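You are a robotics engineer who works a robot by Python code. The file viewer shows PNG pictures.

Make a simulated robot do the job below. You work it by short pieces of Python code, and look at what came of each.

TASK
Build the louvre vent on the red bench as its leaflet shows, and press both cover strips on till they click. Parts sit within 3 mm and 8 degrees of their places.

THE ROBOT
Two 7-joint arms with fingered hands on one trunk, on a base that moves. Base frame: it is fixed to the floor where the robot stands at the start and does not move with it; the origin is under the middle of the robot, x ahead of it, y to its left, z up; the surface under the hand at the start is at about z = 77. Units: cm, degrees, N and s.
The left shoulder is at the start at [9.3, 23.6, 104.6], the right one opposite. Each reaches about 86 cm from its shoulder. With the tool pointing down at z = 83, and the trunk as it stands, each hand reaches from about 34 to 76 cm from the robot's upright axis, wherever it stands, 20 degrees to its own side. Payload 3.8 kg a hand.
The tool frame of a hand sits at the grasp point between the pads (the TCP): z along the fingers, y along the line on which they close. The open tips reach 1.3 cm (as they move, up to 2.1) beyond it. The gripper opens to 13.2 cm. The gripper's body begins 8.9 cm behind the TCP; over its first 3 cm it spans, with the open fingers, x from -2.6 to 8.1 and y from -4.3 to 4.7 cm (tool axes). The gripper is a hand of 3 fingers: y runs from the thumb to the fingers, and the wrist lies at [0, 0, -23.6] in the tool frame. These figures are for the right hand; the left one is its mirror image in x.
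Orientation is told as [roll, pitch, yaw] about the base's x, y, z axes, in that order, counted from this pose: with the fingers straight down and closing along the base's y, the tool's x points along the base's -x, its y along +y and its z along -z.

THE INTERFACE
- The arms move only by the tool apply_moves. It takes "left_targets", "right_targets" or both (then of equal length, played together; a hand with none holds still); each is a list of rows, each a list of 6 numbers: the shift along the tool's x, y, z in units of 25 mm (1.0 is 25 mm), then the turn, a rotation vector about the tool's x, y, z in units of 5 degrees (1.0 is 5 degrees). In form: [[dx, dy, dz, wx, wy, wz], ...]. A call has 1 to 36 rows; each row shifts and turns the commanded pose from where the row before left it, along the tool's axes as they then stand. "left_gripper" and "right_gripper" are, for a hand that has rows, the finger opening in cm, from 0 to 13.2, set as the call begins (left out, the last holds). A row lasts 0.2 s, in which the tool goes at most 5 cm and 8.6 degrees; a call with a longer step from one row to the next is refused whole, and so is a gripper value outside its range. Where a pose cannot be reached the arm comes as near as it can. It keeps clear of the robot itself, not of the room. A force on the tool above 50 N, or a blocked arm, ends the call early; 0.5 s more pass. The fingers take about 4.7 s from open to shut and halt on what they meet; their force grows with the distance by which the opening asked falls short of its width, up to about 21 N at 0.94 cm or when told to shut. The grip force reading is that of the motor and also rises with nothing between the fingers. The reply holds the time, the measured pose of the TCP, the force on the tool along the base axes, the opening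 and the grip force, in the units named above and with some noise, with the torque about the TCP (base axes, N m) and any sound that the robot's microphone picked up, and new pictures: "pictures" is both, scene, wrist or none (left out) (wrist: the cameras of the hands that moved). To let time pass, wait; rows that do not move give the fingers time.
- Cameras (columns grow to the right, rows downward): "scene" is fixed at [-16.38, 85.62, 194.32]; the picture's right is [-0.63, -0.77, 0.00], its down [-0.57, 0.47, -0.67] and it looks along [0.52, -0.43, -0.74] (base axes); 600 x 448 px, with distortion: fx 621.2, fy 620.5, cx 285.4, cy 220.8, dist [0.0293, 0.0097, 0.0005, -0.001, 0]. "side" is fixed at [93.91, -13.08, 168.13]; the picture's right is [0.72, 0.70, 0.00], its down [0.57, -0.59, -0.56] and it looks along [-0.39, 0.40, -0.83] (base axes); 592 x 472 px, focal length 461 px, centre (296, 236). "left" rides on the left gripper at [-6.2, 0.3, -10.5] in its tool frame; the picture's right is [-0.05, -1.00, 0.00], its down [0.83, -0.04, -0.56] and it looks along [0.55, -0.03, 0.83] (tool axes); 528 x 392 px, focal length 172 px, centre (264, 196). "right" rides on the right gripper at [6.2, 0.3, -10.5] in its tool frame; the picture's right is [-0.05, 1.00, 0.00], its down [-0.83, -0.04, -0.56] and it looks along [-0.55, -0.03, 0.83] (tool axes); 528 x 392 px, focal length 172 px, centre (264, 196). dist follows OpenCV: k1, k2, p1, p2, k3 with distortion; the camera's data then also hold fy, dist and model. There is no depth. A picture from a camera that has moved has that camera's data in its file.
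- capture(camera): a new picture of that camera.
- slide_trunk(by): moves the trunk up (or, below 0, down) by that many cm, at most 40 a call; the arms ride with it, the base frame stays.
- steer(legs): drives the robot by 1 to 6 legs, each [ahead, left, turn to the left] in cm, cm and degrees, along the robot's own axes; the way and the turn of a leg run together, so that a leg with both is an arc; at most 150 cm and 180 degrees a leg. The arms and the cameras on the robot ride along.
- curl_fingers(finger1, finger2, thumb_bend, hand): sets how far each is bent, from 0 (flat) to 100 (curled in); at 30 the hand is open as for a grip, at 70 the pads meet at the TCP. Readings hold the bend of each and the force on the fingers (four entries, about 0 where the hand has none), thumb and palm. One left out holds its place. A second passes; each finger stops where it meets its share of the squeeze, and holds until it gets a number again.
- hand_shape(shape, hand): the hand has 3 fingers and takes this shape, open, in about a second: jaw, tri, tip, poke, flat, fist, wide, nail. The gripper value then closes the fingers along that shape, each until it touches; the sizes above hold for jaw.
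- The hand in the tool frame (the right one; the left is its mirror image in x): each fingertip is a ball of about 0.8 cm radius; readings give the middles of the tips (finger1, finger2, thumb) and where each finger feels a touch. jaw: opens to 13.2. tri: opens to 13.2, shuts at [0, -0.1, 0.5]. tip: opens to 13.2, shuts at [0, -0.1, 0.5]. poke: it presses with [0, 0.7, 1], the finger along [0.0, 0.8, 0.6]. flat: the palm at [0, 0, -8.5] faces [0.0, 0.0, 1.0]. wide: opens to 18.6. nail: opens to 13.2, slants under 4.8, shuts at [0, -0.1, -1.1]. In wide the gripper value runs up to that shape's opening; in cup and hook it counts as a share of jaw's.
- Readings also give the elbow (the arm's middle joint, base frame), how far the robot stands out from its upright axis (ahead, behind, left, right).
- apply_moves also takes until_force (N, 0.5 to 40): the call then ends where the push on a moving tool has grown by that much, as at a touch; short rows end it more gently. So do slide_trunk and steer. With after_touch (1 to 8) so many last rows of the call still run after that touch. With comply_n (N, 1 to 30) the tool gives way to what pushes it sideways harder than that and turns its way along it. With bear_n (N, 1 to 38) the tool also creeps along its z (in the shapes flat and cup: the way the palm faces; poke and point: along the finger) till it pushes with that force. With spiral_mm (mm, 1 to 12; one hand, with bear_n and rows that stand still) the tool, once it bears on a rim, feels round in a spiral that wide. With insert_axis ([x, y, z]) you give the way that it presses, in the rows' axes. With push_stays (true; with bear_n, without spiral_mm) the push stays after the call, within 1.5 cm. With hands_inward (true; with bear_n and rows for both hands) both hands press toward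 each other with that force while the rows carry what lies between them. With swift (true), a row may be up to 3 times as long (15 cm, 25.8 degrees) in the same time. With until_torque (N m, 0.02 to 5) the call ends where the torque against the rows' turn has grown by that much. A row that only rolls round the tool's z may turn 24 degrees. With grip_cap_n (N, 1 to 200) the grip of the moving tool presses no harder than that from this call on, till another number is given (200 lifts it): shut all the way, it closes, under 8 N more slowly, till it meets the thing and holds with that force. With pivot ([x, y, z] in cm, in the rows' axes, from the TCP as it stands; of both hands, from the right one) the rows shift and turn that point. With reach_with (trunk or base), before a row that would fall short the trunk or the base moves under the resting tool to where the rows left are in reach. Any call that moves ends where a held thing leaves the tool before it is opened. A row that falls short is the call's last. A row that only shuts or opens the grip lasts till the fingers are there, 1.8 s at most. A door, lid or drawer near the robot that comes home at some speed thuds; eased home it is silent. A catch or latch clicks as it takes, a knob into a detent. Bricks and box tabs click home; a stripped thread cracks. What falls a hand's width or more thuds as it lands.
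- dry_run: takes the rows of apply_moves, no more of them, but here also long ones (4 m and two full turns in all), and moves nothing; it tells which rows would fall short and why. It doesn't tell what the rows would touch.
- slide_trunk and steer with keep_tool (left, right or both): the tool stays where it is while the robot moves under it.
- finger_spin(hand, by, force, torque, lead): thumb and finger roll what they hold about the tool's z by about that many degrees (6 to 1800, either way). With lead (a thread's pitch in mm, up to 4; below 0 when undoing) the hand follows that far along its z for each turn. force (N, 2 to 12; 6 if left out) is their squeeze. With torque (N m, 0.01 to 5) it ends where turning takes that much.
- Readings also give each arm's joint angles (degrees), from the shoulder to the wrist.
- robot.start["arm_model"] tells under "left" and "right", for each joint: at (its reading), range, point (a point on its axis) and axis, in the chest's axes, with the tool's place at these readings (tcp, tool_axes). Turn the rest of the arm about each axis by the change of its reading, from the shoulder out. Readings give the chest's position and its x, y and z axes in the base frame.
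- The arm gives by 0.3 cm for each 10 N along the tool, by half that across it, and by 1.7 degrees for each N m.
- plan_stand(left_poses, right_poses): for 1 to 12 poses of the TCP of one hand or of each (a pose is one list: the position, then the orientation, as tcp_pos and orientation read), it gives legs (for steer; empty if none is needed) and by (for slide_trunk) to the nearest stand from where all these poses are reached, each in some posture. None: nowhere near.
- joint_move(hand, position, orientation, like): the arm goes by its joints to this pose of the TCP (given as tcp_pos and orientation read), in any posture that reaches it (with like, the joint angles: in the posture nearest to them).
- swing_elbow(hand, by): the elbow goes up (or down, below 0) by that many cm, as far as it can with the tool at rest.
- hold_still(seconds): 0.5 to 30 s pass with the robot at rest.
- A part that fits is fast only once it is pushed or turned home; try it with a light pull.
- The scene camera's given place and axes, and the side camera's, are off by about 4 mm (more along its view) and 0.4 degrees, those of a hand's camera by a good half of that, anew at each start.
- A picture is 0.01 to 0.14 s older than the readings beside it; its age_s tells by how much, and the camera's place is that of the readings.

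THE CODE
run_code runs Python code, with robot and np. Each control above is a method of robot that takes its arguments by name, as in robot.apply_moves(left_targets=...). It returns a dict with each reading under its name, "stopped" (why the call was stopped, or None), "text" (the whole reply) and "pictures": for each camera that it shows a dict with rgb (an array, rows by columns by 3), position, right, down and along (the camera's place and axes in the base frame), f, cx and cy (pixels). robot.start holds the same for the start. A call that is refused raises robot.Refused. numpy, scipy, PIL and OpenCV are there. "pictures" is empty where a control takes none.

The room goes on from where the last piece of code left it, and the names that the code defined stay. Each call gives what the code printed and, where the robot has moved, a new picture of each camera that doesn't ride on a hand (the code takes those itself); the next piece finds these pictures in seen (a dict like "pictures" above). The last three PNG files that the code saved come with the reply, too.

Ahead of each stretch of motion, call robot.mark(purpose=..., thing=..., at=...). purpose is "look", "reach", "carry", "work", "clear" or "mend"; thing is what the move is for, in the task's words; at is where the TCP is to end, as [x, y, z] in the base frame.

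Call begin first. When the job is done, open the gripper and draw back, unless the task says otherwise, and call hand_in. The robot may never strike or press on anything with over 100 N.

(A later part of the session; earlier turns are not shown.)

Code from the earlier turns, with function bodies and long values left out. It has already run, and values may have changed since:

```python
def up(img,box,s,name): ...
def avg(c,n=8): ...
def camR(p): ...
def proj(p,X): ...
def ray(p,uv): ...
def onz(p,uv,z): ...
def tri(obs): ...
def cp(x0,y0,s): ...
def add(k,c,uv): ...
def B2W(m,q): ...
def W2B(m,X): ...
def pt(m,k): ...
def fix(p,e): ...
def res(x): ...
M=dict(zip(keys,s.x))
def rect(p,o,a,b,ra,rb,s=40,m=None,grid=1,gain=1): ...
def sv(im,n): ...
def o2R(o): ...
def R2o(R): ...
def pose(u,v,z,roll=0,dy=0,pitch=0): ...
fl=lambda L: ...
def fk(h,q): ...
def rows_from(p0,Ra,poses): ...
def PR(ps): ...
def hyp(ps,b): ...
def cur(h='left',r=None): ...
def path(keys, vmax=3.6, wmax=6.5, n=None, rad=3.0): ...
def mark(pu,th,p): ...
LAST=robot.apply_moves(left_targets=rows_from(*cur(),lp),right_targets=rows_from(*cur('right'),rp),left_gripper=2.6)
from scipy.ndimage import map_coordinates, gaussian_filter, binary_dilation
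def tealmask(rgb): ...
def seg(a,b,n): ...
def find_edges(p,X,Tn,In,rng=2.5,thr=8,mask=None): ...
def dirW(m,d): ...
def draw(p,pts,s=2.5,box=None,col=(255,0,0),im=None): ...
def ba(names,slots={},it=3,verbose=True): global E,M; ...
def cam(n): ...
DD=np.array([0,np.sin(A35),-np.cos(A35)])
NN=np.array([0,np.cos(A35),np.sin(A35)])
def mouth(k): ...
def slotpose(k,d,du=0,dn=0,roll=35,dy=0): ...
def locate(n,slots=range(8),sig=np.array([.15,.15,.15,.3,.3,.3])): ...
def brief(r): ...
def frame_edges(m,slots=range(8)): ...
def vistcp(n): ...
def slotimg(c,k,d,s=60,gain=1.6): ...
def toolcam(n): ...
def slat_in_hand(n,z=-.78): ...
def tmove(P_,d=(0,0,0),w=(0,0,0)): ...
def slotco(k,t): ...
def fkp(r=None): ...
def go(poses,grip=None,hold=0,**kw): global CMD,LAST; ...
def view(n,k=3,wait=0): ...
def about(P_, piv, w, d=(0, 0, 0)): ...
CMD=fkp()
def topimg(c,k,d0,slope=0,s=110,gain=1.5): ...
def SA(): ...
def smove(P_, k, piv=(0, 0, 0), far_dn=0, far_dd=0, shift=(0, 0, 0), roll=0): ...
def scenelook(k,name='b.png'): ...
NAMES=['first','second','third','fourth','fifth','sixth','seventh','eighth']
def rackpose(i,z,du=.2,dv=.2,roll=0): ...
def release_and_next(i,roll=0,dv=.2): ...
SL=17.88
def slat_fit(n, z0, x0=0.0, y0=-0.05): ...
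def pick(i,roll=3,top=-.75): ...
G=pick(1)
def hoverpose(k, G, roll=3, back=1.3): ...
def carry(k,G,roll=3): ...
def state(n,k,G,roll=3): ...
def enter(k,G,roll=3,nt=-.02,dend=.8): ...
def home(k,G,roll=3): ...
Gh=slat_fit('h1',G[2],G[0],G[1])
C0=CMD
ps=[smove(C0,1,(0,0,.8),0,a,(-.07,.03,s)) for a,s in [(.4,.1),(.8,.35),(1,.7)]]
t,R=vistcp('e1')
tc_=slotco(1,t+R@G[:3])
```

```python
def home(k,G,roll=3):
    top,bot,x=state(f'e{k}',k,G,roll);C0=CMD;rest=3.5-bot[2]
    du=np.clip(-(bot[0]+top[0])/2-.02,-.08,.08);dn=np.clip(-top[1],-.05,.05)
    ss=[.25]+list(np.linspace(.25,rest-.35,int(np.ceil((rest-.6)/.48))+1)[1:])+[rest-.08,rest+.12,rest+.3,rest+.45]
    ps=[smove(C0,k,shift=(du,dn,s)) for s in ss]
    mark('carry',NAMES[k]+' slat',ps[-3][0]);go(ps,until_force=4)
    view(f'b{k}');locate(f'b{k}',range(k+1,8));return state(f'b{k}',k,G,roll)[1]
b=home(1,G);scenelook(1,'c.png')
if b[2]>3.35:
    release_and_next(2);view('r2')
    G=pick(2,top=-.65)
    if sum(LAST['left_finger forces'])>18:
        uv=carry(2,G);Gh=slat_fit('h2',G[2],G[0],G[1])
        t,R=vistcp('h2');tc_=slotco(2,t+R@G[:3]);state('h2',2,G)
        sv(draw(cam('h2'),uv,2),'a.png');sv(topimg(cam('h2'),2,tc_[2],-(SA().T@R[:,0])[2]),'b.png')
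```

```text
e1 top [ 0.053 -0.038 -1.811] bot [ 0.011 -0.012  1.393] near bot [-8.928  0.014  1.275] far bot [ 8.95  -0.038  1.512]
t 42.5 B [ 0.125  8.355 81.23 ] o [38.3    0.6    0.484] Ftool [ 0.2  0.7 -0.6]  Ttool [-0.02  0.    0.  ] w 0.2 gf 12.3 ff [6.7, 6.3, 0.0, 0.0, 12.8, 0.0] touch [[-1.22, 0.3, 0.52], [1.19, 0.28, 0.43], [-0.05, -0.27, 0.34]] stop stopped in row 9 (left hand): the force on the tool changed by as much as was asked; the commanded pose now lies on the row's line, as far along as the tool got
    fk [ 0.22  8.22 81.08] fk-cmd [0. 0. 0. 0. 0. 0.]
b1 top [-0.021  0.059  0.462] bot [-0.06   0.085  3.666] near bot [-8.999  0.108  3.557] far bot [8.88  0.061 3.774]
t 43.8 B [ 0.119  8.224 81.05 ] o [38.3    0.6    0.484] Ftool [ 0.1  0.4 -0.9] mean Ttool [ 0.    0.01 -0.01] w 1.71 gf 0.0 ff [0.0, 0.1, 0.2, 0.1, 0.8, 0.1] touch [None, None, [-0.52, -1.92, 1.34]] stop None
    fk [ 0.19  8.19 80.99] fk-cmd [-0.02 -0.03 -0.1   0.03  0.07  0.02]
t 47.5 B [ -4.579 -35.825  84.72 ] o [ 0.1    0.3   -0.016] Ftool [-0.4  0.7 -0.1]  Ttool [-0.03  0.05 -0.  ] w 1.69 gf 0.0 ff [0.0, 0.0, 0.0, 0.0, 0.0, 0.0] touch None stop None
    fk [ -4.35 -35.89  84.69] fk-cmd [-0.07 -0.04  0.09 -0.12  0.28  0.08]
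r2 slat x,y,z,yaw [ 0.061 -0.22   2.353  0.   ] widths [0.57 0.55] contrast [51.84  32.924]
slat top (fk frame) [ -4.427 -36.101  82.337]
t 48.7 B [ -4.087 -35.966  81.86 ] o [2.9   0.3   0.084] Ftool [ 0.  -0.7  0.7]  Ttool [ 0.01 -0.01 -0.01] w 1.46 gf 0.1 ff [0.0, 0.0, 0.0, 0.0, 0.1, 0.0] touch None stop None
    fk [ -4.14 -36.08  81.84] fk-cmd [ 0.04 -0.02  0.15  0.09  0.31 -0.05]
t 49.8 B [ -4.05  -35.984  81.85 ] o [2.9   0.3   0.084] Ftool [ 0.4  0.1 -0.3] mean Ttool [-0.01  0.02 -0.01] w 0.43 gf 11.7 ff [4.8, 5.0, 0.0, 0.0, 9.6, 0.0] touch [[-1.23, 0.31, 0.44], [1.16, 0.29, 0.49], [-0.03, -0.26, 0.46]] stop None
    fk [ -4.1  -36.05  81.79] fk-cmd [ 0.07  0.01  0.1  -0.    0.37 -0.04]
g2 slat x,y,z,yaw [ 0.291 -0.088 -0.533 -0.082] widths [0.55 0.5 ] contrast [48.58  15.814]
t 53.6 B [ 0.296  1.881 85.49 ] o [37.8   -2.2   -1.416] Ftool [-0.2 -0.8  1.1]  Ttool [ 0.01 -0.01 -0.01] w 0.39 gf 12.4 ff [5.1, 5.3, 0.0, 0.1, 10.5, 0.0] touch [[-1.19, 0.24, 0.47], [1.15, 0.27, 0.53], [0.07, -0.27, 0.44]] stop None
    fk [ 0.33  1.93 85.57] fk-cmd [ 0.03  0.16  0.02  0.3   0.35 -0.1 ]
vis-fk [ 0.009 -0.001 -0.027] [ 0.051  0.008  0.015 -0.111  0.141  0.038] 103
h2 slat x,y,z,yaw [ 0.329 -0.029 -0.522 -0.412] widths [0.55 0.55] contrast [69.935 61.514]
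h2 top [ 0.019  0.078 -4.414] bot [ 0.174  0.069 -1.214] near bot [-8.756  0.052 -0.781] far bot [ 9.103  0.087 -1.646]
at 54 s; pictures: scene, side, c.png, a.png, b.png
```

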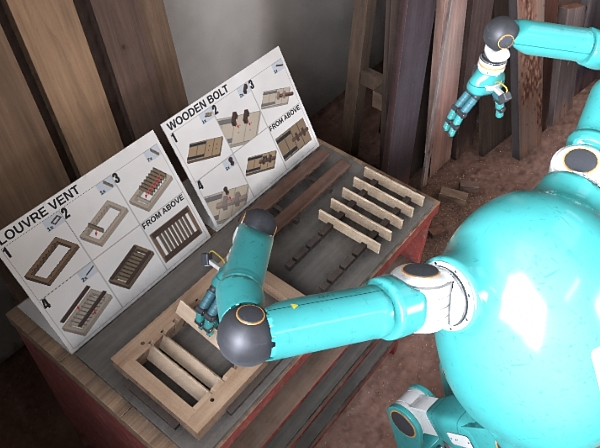

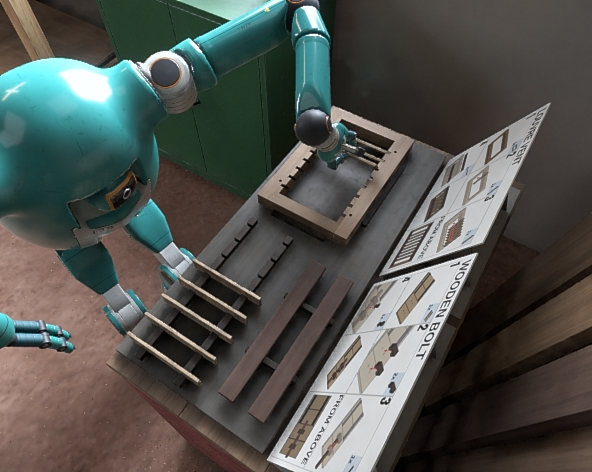

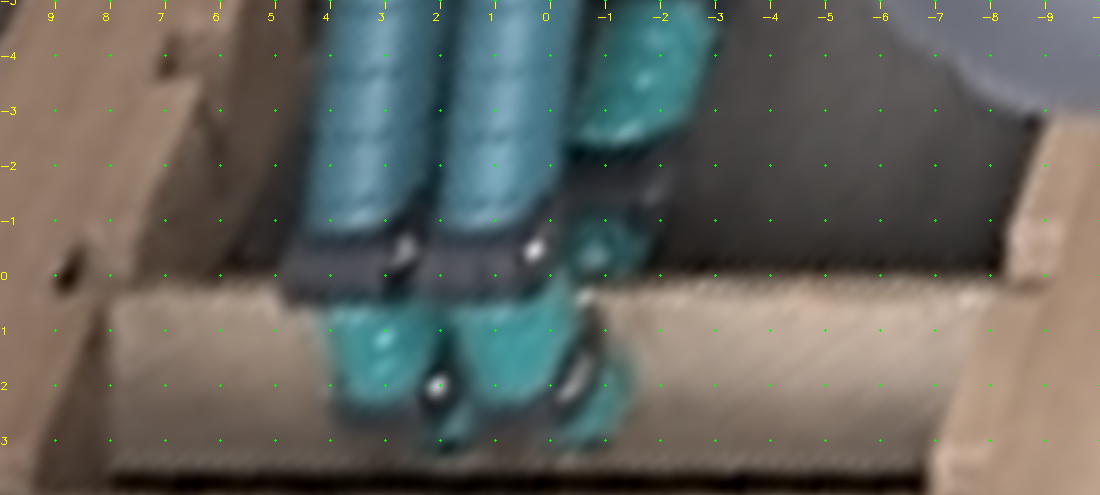

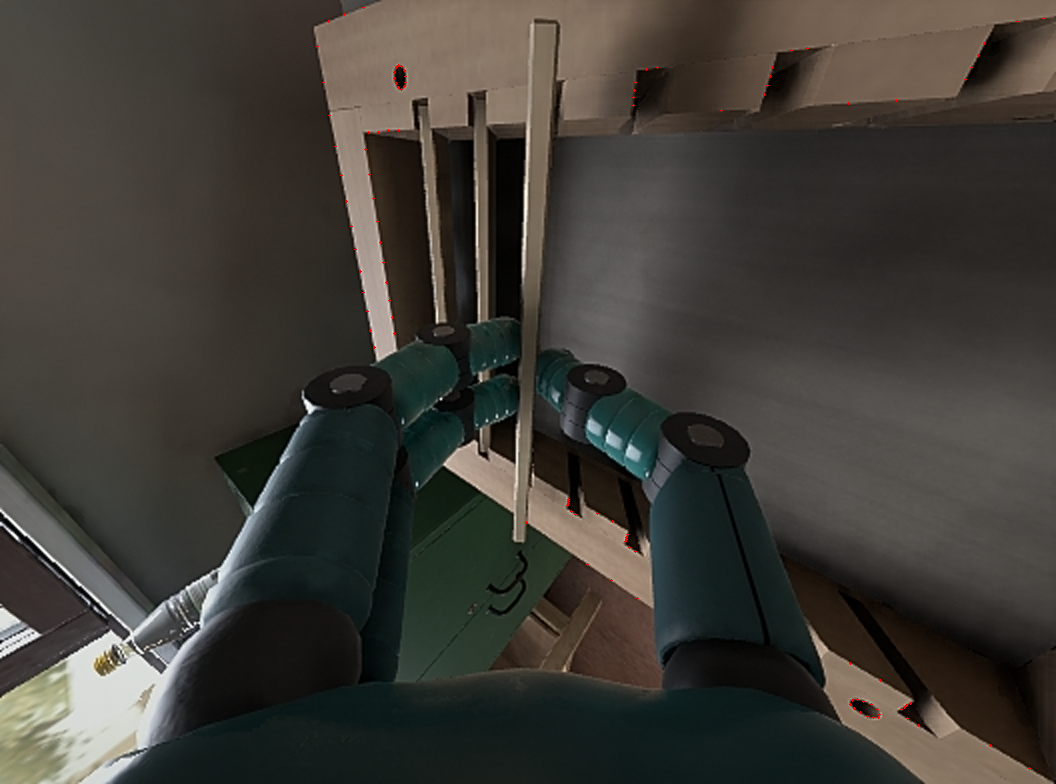

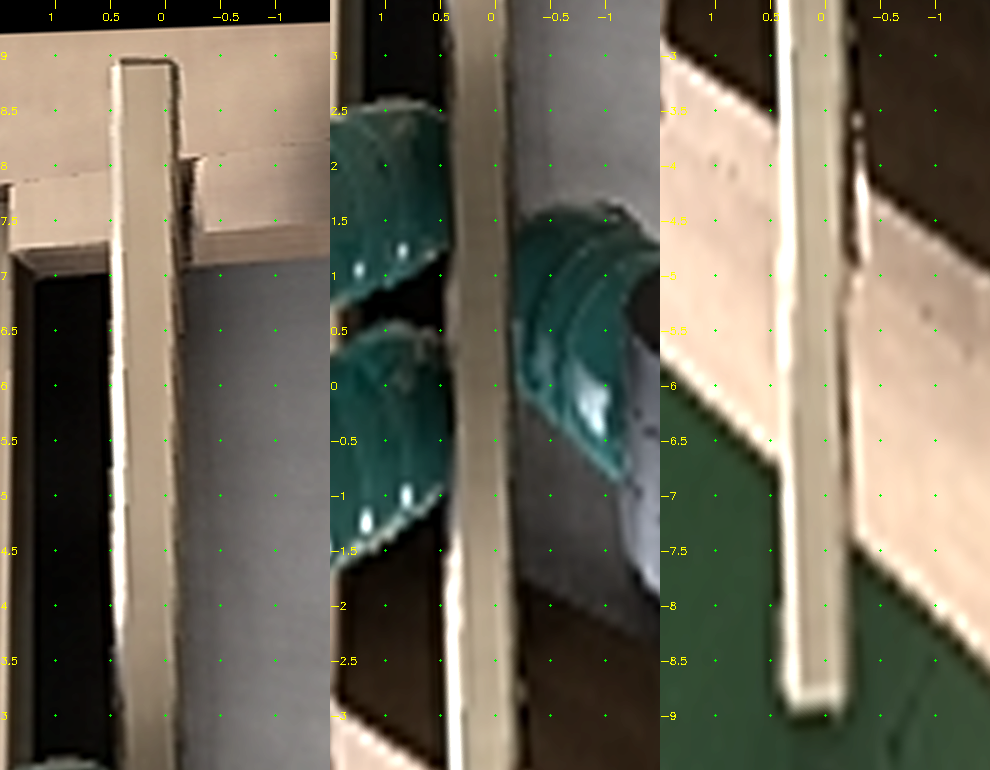

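```python
def enter(k,G,roll=3,nt=-.05,dend=1.05):
    top,bot,x=state(f'h{k}',k,G,roll);nb=bot+x*SL/2
    off=slotco(k,CMD[0])-slotco(k,vistcp(f'h{k}')[0])
    yaw=np.degrees(x[1]);pit=np.degrees(np.arcsin(x[2]));dn=nt-nb[1];du=-9.01-nb[0];du0=-8.78-nb[0];C0=CMD
    st=[(0,du0,nb[2]+.2),(0,du0,-.2),(0,du0,.15),(0,du0+(du-du0)*.4,.4),(.05,du,.47),(.3,du,.52),(.6,du,.58),(.9,du,.7),(1,du+.02,dend)]
    ps=[smove(C0,k,nb+off,yaw,pit*f,(u,dn,d-nb[2])) for f,u,d in st]
    mark('carry',NAMES[k]+' slat',ps[-1][0]);go(ps)
    view(f'e{k}');locate(f'e{k}',range(k+1,8));G2=slat_fit(f'e{k}',G[2],G[0],G[1]);state(f'e{k}',k,G,roll);return G2
def release_and_next(i,roll=3,dv=.1):
    mark('clear',NAMES[i-1]+' slat',CMD[0])
    go([],grip=1.4,hold=1)
    T=rackpose(i,84.6,dv=dv-.1,roll=roll);d=SA()[:,2]
    ps=path([CMD,(CMD[0]-7.5*d,CMD[1]),rackpose(i,88,dv=dv,roll=roll),T])
    mark('reach',NAMES[i]+' slat',T[0])
    go(ps)
def show(n,k,G):
    t,R=vistcp(n);tc_=slotco(k,t+R@G[:3])
    sv(draw(cam(n),[],2),'a.png');sv(topimg(cam(n),k,tc_[2],-(SA().T@R[:,0])[2]),'b.png')
def cycle(k):
    global G,Gh
    G2=enter(k,Gh)
    if abs(G2[2]-Gh[2])>.25:
        show(f'e{k}',k,Gh);scenelook(k,'c.png');print('PIVOTED');return
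    b=home(k,Gh);scenelook(k,'c.png')
    if b[2]<3.35: show(f'b{k}',k,Gh);print('NOT HOME');return
    fetch(k+1)
def fetch(k):
    global G,Gh
    release_and_next(k);view(f'r{k}')
    G=pick(k,top=-.65)
    if sum(LAST['left_finger forces'])>16:
        carry(k,G);Gh=slat_fit(f'h{k}',G[2],G[0],G[1]);state(f'h{k}',k,Gh);show(f'h{k}',k,Gh)
cycle(2)
```

```text
h2 top [-0.018  0.138 -4.404] bot [ 0.137  0.129 -1.204] near bot [-8.793  0.06  -0.769] far bot [ 9.066  0.198 -1.639]
t 55.8 B [ 0.302  2.911 83.7  ] o [37.8    0.4   -0.716] Ftool [-3.2  0.3 -0.8]  Ttool [-0.01  0.06 -0.  ] w 0.41 gf 12.2 ff [5.1, 6.1, 0.0, 0.1, 10.5, 0.0] touch [[-1.17, 0.33, 0.38], [1.07, 0.3, 0.4], [0.0, -0.28, 0.43]] stop None
    fk [ 0.3   2.93 83.58] fk-cmd [ 0.05  0.01 -0.    0.16  0.28  0.35]
e2 slat x,y,z,yaw [ 0.449 -0.024 -0.861 -0.66 ] widths [0.52 0.54] contrast [32.517 51.453]
e2 top [-0.035 -0.116 -2.209] bot [-0.033 -0.115  0.996] near bot [-8.973 -0.061  1.006] far bot [ 8.907 -0.17   0.985]
PIVOTED
at 56 s; pictures: scene, side, a.png, b.png, c.png
```

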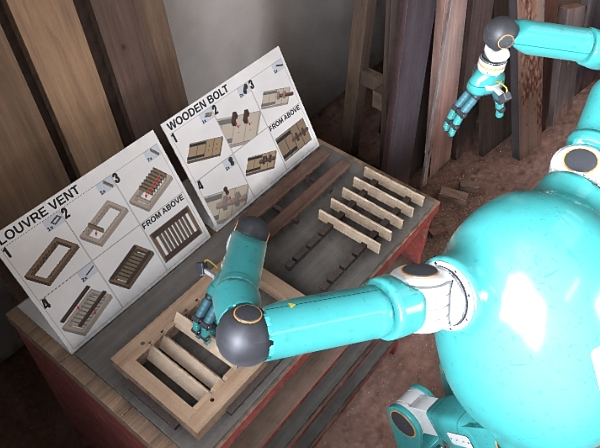

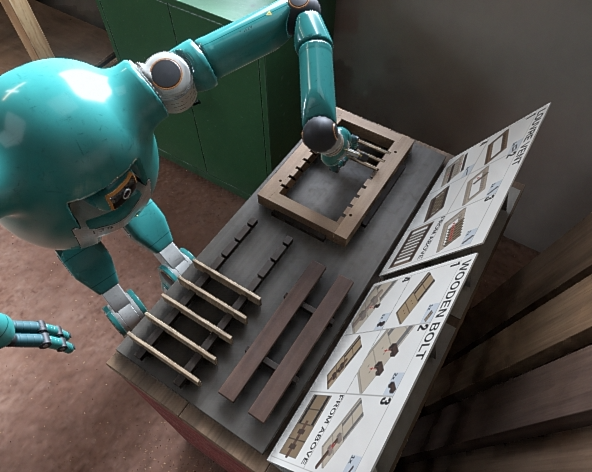

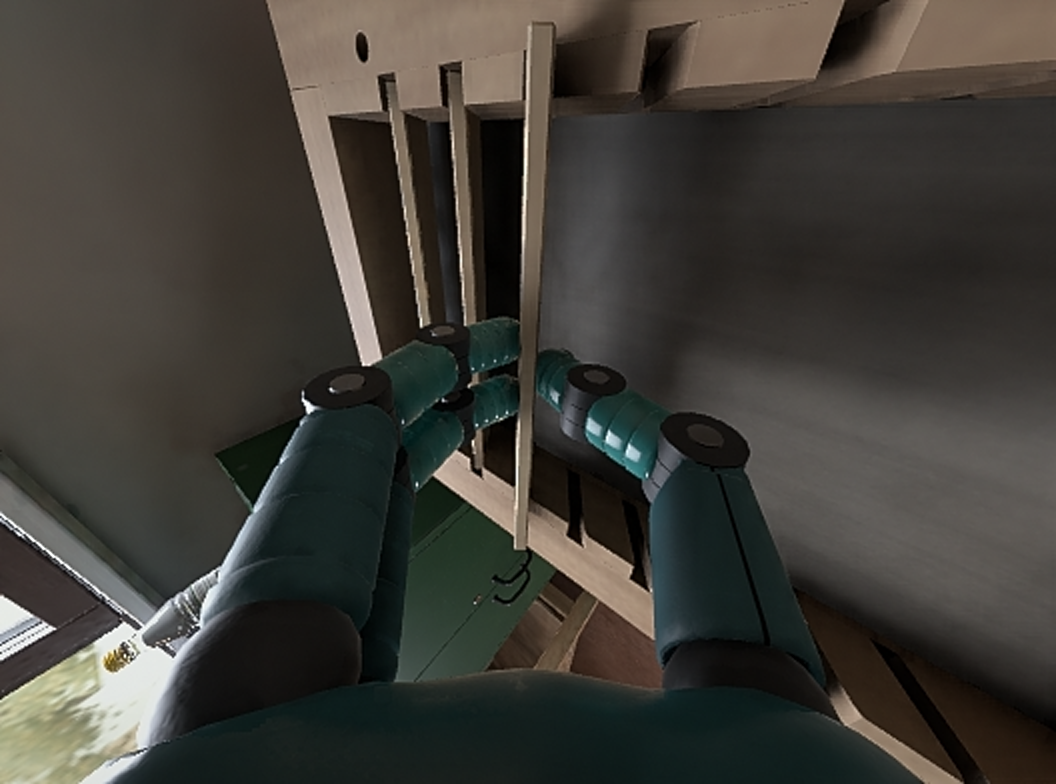

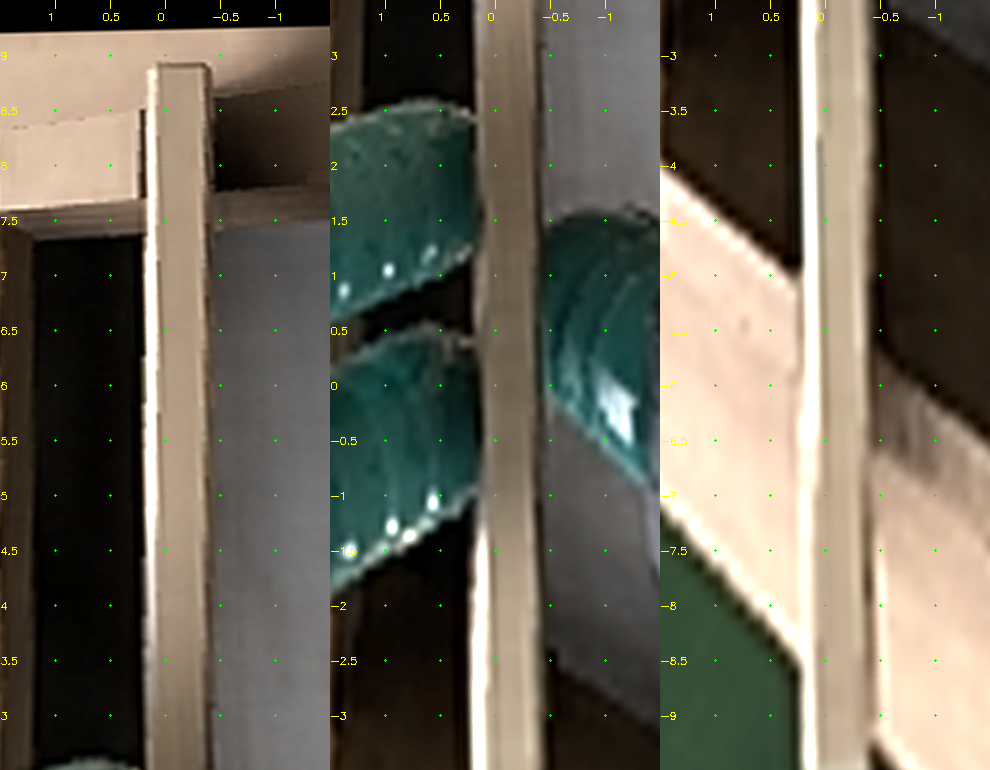

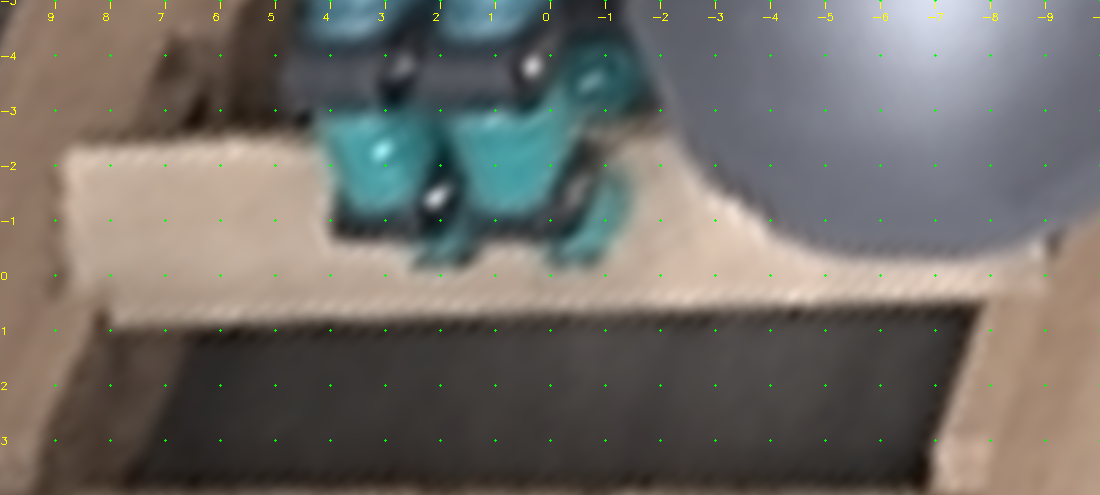

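```python
C0=CMD
ps=[smove(C0,2,(0,0,.8),.2,a,(.07,.08,s)) for a,s in [(-.2,.05),(-.4,.3),(-.5,.6)]]
go(ps)
view('e2');locate('e2',range(3,8));G2=slat_fit('e2',Gh[2],Gh[0],Gh[1]);state('e2',2,Gh);scenelook(2,'c.png')
def home(k,G,roll=3):
    top,bot,x=state(f'e{k}',k,G,roll);C0=CMD;rest=3.5-bot[2]
    du=np.clip(-(bot[0]+top[0])/2+.02,-.08,.08);dn=np.clip(-top[1]-.02,-.08,.08)
    ss=[.2]+list(np.linspace(.2,rest-.35,int(np.ceil((rest-.55)/.48))+1)[1:])+[rest-.08,rest+.12,rest+.3,rest+.45]
    ps=[smove(C0,k,shift=(du,dn,s)) for s in ss]
    mark('carry',NAMES[k]+' slat',ps[-3][0]);go(ps,until_force=4)
    view(f'b{k}');locate(f'b{k}',range(k+1,8));return state(f'b{k}',k,G,roll)[1]
if abs(G2[2]-Gh[2])<.3:
    b=home(2,Gh);scenelook(2,'c.png');slat_fit('b2',Gh[2],Gh[0],Gh[1]);show('b2',2,Gh)
```

```text
t 56.7 B [ 0.202  3.37  82.99 ] o [37.8   -0.1   -0.716] Ftool [ 0.1 -0.3  0.7]  Ttool [-0.02  0.   -0.01] w 0.41 gf 11.8 ff [5.0, 5.4, 0.0, 0.0, 10.6, 0.1] touch [[-1.21, 0.27, 0.42], [1.13, 0.25, 0.42], [-0.02, -0.35, 0.35]] stop None
    fk [ 0.24  3.4  83.07] fk-cmd [-0.06  0.07 -0.07  0.1   0.25  0.23]
e2 slat x,y,z,yaw [ 0.395  0.178 -0.757  1.278] widths [0.54 0.58] contrast [86.447 29.014]
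e2 top [-0.091 -0.068 -1.517] bot [-0.061 -0.07   1.687] near bot [-9.001 -0.068  1.774] far bot [ 8.879 -0.072  1.601]
e2 top [-0.091 -0.068 -1.517] bot [-0.061 -0.07   1.687] near bot [-9.001 -0.068  1.774] far bot [ 8.879 -0.072  1.601]
t 58.6 B [ 0.249  4.656 81.38 ] o [37.8   -0.2   -0.616] Ftool [-0.6 -0.5 -2.5]  Ttool [ 0.01 -0.    0.01] w 0.45 gf 12.6 ff [5.2, 5.6, 0.1, 0.0, 11.3, 0.0] touch [[-1.25, 0.33, 0.41], [1.12, 0.28, 0.34], [0.07, -0.3, 0.37]] stop None
    fk [ 0.32  4.67 81.35] fk-cmd [-0.05 -0.    0.04  0.23  0.22  0.13]
b2 top [0.013 0.017 0.612] bot [0.049 0.011 3.816] near bot [-8.89   0.006  3.92 ] far bot [8.989 0.017 3.712]
b2 slat x,y,z,yaw [ 0.391 -0.007 -0.697 -0.289] widths [0.54 0.55] contrast [59.363 43.058]
at 59 s; pictures: scene, side, c.png, a.png, b.png
```

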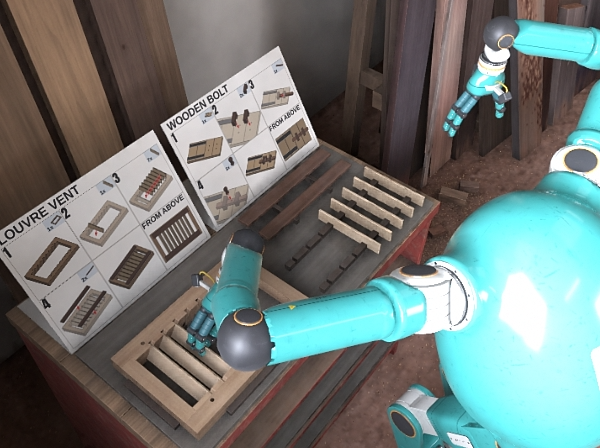

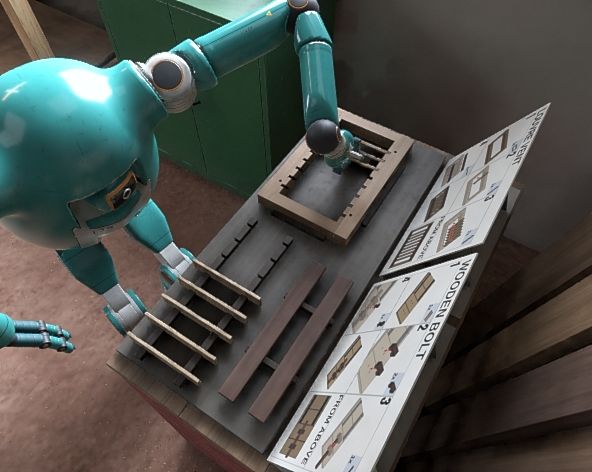

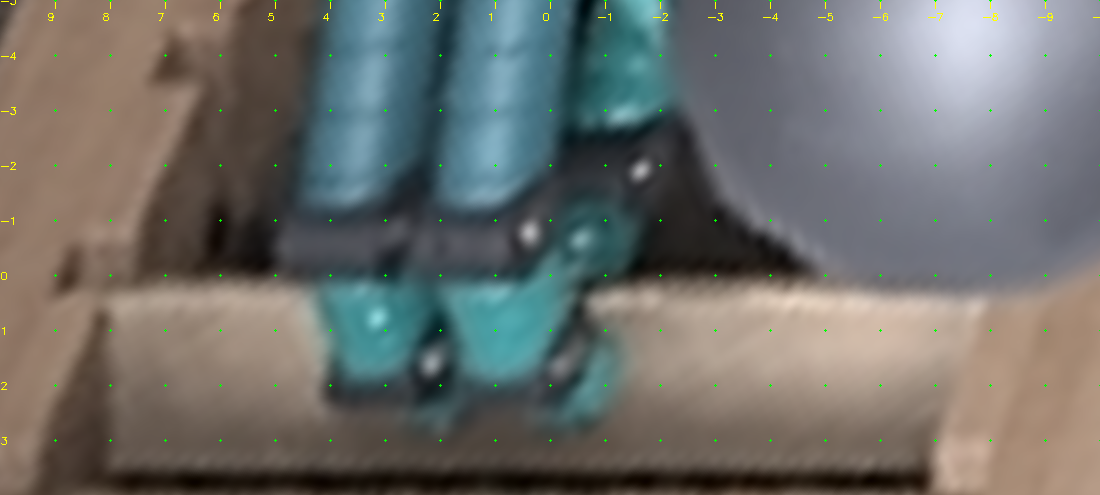

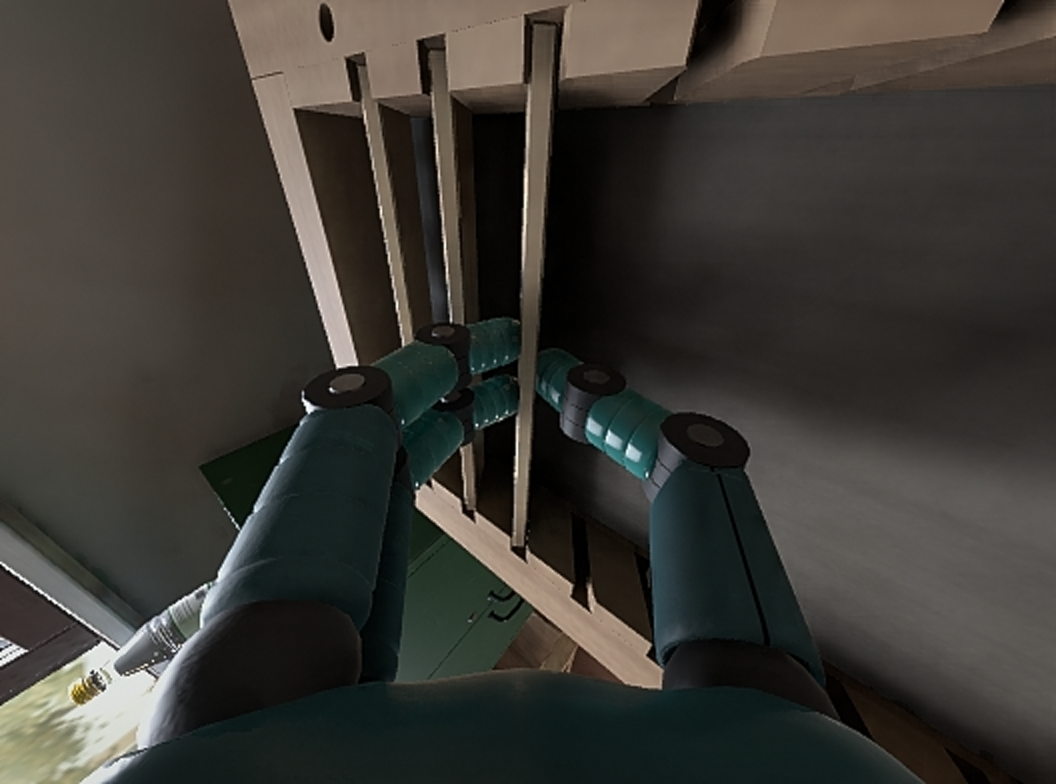

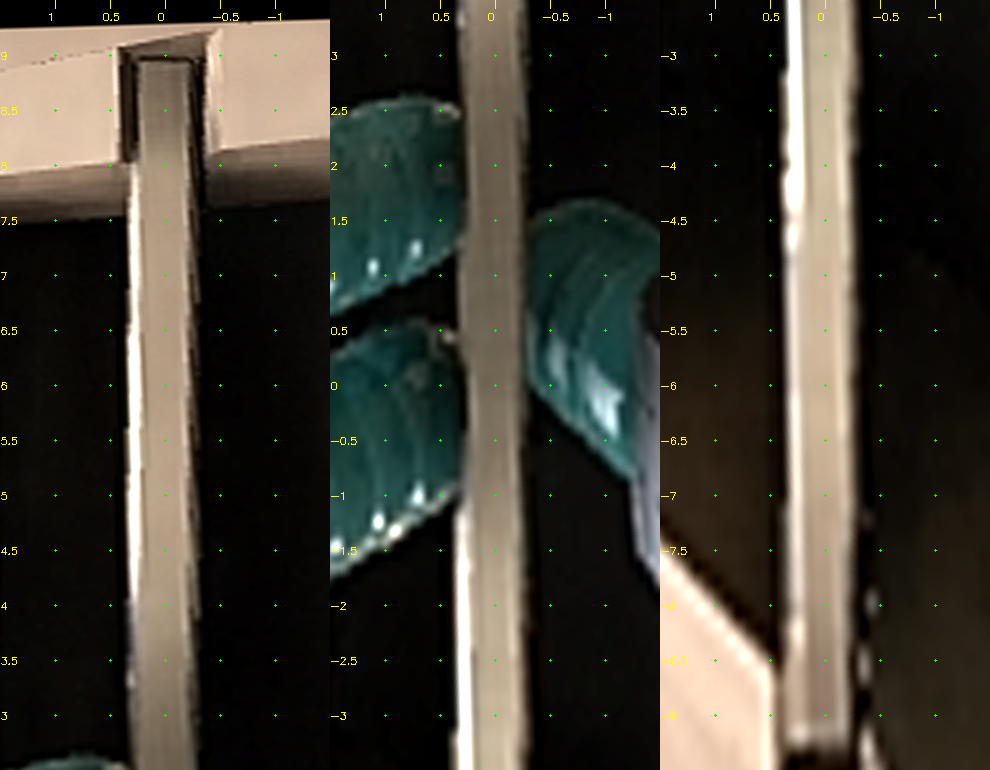

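```python
def enter(k,G,roll=3,nt=-.03,dend=1.05):
    top,bot,x=state(f'h{k}',k,G,roll);nb=bot+x*SL/2
    off=slotco(k,CMD[0])-slotco(k,vistcp(f'h{k}')[0])
    yaw=np.degrees(x[1]);pit=np.degrees(np.arcsin(x[2]));dn=nt-nb[1];du=-8.97-nb[0];du0=-8.78-nb[0];C0=CMD
    st=[(0,du0,nb[2]+.2),(0,du0,-.2),(0,du0,.15),(0,du0+(du-du0)*.4,.4),(.05,du,.47),(.3,du,.52),(.6,du,.58),(.9,du+.01,.7),(1,du+.04,dend)]
    ps=[smove(C0,k,nb+off,yaw,pit*f,(u,dn,d-nb[2])) for f,u,d in st]
    mark('carry',NAMES[k]+' slat',ps[-1][0]);go(ps)
    view(f'e{k}');locate(f'e{k}',range(k+1,8));G2=slat_fit(f'e{k}',G[2],G[0],G[1]);state(f'e{k}',k,G,roll);return G2
fetch(3)
```

```text
t 59.9 B [ 0.228  4.701 81.35 ] o [37.8   -0.2   -0.716] Ftool [-0.1 -0.1 -0.6] mean Ttool [-0.02  0.02  0.02] w 1.37 gf 0.1 ff [0.0, 0.0, 0.1, 0.0, 0.0, 0.0] touch None stop None
    fk [ 0.34  4.7  81.36] fk-cmd [-0.03  0.03  0.05  0.18  0.14  0.21]
t 63.8 B [ -4.264 -40.941  84.61 ] o [2.9   0.1   0.184] Ftool [-0.1 -0.2 -0.3]  Ttool [-0.01  0.01 -0.02] w 1.48 gf 0.0 ff [0.0, 0.1, 0.0, 0.1, 0.0, 0.0] touch None stop None
    fk [ -4.36 -41.03  84.58] fk-cmd [-0.08  0.02 -0.02  0.11  0.28 -0.14]
r3 slat x,y,z,yaw [ 0.161 -0.166  2.291  0.247] widths [0.56 0.53] contrast [69.911 21.392]
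slat top (fk frame) [ -4.535 -41.085  82.282]
t 64.9 B [ -4.341 -41.068  81.62 ] o [2.9   0.1   0.084] Ftool [-0.4 -0.4 -0.1]  Ttool [0.02 0.01 0.02] w 1.48 gf 0.1 ff [0.0, 0.1, 0.0, 0.0, 0.1, 0.0] touch None stop None
    fk [ -4.32 -41.18  81.75] fk-cmd [-0.03 -0.13  0.12  0.16  0.21 -0.17]
t 66.2 B [ -4.306 -40.993  81.61 ] o [2.9   0.1   0.084] Ftool [-0.   0.3 -0.3] mean Ttool [ 0.01  0.   -0.01] w 0.41 gf 12.2 ff [4.7, 5.7, 0.0, 0.1, 9.9, 0.0] touch [[-1.21, 0.25, 0.36], [1.24, 0.31, 0.56], [-0.03, -0.27, 0.44]] stop None
    fk [ -4.36 -41.15  81.69] fk-cmd [-0.07 -0.11  0.05  0.14  0.2  -0.09]
g3 slat x,y,z,yaw [ 0.135 -0.022 -0.743  0.082] widths [0.54 0.56] contrast [56.469 19.149]
t 70.3 B [ 0.137 -1.454 85.55 ] o [37.8   -2.1   -1.816] Ftool [-0.3 -0.2  0.1]  Ttool [-0.04 -0.04  0.02] w 0.4 gf 11.5 ff [4.7, 5.3, 0.0, 0.0, 10.3, 0.0] touch [[-1.13, 0.29, 0.44], [1.13, 0.24, 0.5], [-0.04, -0.28, 0.38]] stop None
    fk [ 0.3  -1.5  85.54] fk-cmd [0.14 0.05 0.21 0.25 0.33 0.33]
vis-fk [-0.122  0.111 -0.127] [-0.001  0.049  0.209 -0.135  0.174  0.049] 92
h3 slat x,y,z,yaw [ 0.176 -0.019 -0.71  -0.577] widths [0.54 0.57] contrast [69.982 42.932]
h3 top [-0.034  0.133 -4.449] bot [ 0.122  0.125 -1.249] near bot [-8.807  0.083 -0.807] far bot [ 9.052  0.168 -1.69 ]
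at 70 s; pictures: scene, side, a.png, b.png
```

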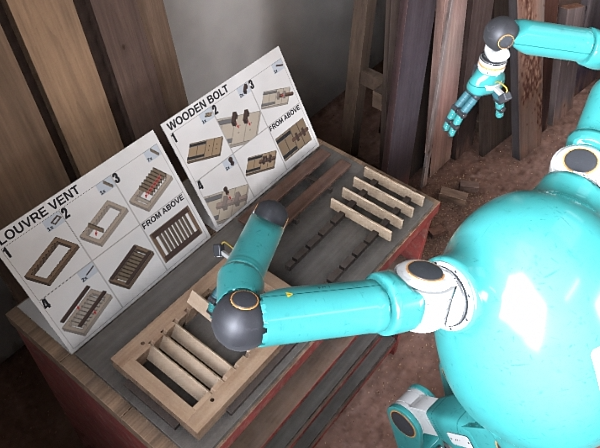

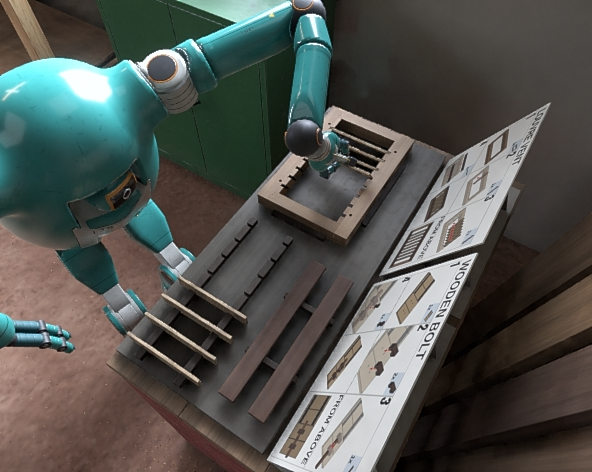

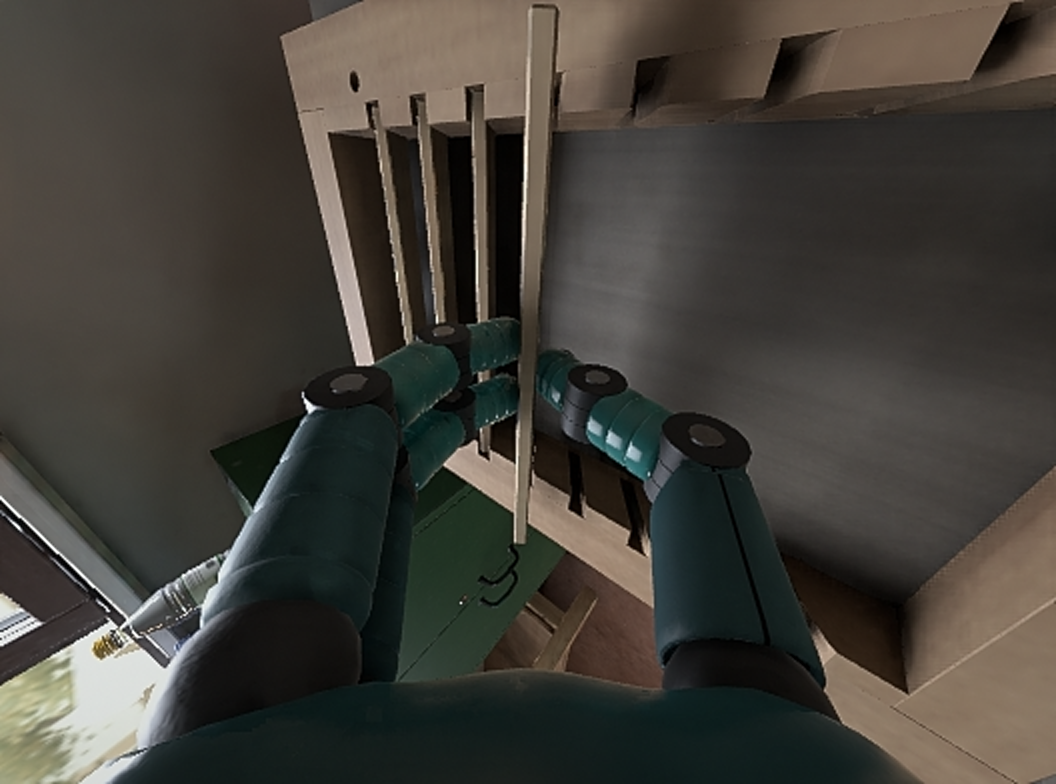

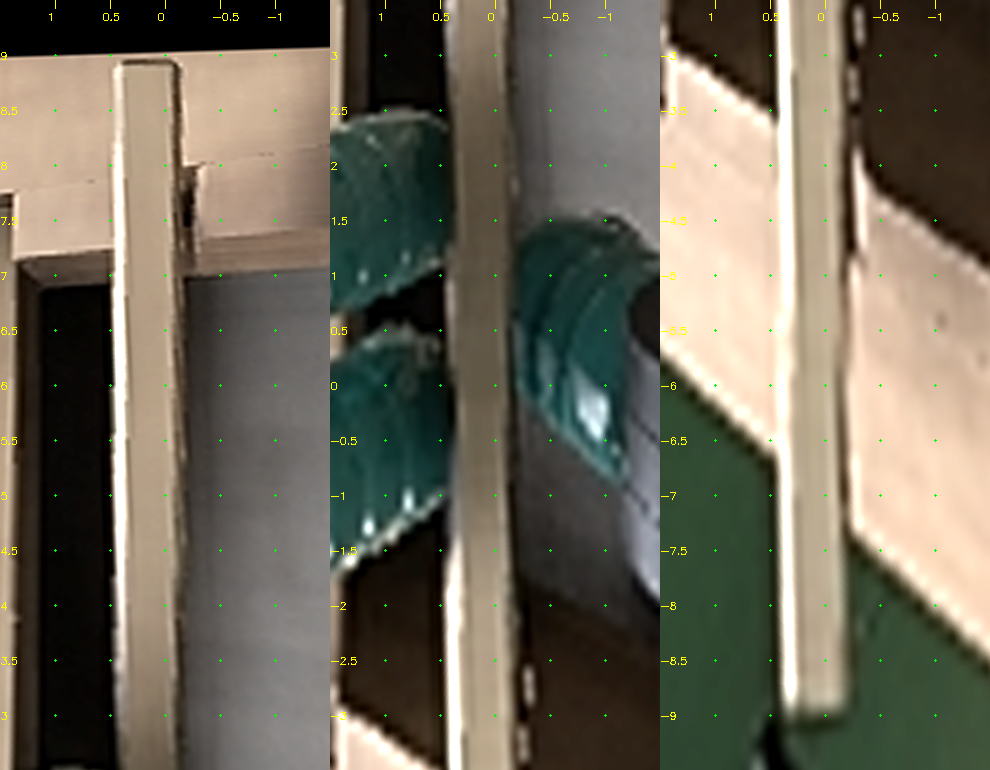

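```python
def cycle(k,nxt=True):
    global G,Gh
    G2=enter(k,Gh)
    if not -.45<G2[2]-Gh[2]<.33:
        show(f'e{k}',k,Gh);scenelook(k,'c.png');print('PIVOTED');return
    b=home(k,Gh);Gb=slat_fit(f'b{k}',Gh[2],Gh[0],Gh[1]);sv(draw(cam(f'b{k}'),[],2),'c.png')
    if b[2]<3.35: show(f'b{k}',k,Gh);print('NOT HOME');return
    if nxt: fetch(k+1)
cycle(3)
```

```text
h3 top [-0.034  0.133 -4.449] bot [ 0.122  0.125 -1.249] near bot [-8.807  0.083 -0.807] far bot [ 9.052  0.168 -1.69 ]
t 72.5 B [ 0.101 -0.182 83.4  ] o [37.7    0.4   -0.516] Ftool [ 1.8 -0.1 -1.2]  Ttool [-0.01 -0.01 -0.04] w 0.4 gf 11.6 ff [5.0, 5.3, 0.1, 0.0, 10.4, 0.0] touch [[-1.2, 0.28, 0.34], [1.1, 0.32, 0.48], [0.0, -0.27, 0.38]] stop None
    fk [ 0.31 -0.3  83.54] fk-cmd [0.14 0.05 0.18 0.21 0.29 0.44]
e3 slat x,y,z,yaw [ 0.168 -0.009 -0.715 -0.618] widths [0.54 0.52] contrast [68.237 33.517]
e3 top [-0.021 -0.063 -2.138] bot [-0.016 -0.07   1.067] near bot [-8.957 -0.056  1.083] far bot [ 8.924 -0.085  1.05 ]
e3 top [-0.021 -0.063 -2.138] bot [-0.016 -0.07   1.067] near bot [-8.957 -0.056  1.083] far bot [ 8.924 -0.085  1.05 ]
t 74.9 B [ 0.194  1.177 81.33 ] o [37.7    0.3   -0.516] Ftool [ 0.4  1.4 -1.3]  Ttool [0.01 0.04 0.04] w 0.34 gf 12.7 ff [4.8, 6.2, 0.0, 0.0, 10.3, 0.0] touch [[-1.22, 0.34, 0.3], [1.17, 0.27, 0.53], [0.03, -0.27, 0.43]] stop stopped in row 9 (left hand): the force on the tool changed by as much as was asked; the commanded pose now lies on the row's line, as far along as the tool got
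    fk [ 0.14  1.29 81.27] fk-cmd [0. 0. 0. 0. 0. 0.]
b3 top [ 0.009 -0.049  0.481] bot [ 0.016 -0.06   3.685] near bot [-8.924 -0.044  3.709] far bot [ 8.956 -0.076  3.661]
b3 slat x,y,z,yaw [ 0.193 -0.072 -0.737 -0.948] widths [0.55 0.48] contrast [50.748 28.918]
t 76.2 B [ 0.186  1.189 81.29 ] o [37.7    0.3   -0.516] Ftool [-0.1  0.3 -0.3] mean Ttool [-0.02  0.    0.  ] w 1.34 gf 0.1 ff [0.0, 0.0, 0.0, 0.0, 0.0, 0.1] touch None stop None
    fk [ 0.15  1.3  81.26] fk-cmd [ 0.01  0.01 -0.01  0.    0.01 -0.1 ]
t 80.0 B [ -4.055 -46.025  84.44 ] o [ 3.5   -0.1    0.284] Ftool [0.4 0.2 0.8]  Ttool [0.02 0.   0.01] w 1.37 gf 0.0 ff [0.0, 0.0, 0.0, 0.0, 0.0, 0.0] touch None stop None
    fk [ -4.16 -46.19  84.57] fk-cmd [ 0.12 -0.14 -0.03 -0.41 -0.   -0.3 ]
r4 slat x,y,z,yaw [0.412 0.022 2.123 0.412] widths [0.53 0.62] contrast [60.144 35.553]
slat top (fk frame) [ -4.568 -46.047  82.448]
t 81.1 B [ -4.139 -45.987  81.54 ] o [ 3.5   -0.1    0.284] Ftool [ 0.3 -0.6 -0.3]  Ttool [0.03 0.01 0.  ] w 1.37 gf 0.0 ff [0.0, 0.1, 0.0, 0.0, 0.1, 0.0] touch None stop None
    fk [ -4.04 -45.91  81.61] fk-cmd [ 0.28  0.09 -0.19 -0.44 -0.04 -0.33]
t 82.5 B [ -4.139 -45.987  81.57 ] o [ 3.5   -0.1    0.284] Ftool [-0.2  0.1 -0.2] mean Ttool [ 0.02 -0.01 -0.01] w 0.41 gf 12.0 ff [4.8, 5.7, 0.0, 0.1, 10.2, 0.1] touch [[-1.16, 0.32, 0.4], [1.18, 0.36, 0.44], [-0.05, -0.31, 0.4]] stop None
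    fk [ -4.1  -45.89  81.61] fk-cmd [ 0.22  0.12 -0.19 -0.45 -0.03 -0.23]
g4 slat x,y,z,yaw [ 0.425  0.041 -0.881  0.206] widths [0.53 0.61] contrast [55.987 71.281]
t 86.7 B [ 0.558 -4.949 85.16 ] o [38.2   -2.6   -1.416] Ftool [0.5 0.8 0.8]  Ttool [0.02 0.04 0.  ] w 0.41 gf 11.8 ff [5.1, 5.2, 0.0, 0.0, 10.5, 0.0] touch [[-1.14, 0.37, 0.35], [1.03, 0.3, 0.38], [0.06, -0.25, 0.37]] stop None
    fk [ 0.49 -4.9  85.11] fk-cmd [ 0.03  0.02 -0.09 -0.14  0.1  -0.34]
vis-fk [-0.03   0.063 -0.007] [-0.015  0.025  0.053 -0.081  0.228 -0.108] 111
h4 slat x,y,z,yaw [ 0.454  0.034 -0.876 -0.371] widths [0.53 0.52] contrast [51.832 32.033]
h4 top [-0.043 -0.051 -4.373] bot [ 0.125 -0.037 -1.173] near bot [-8.802 -0.129 -0.699] far bot [ 9.052  0.054 -1.647]
at 87 s; pictures: scene, side, c.png, a.png, b.png
```

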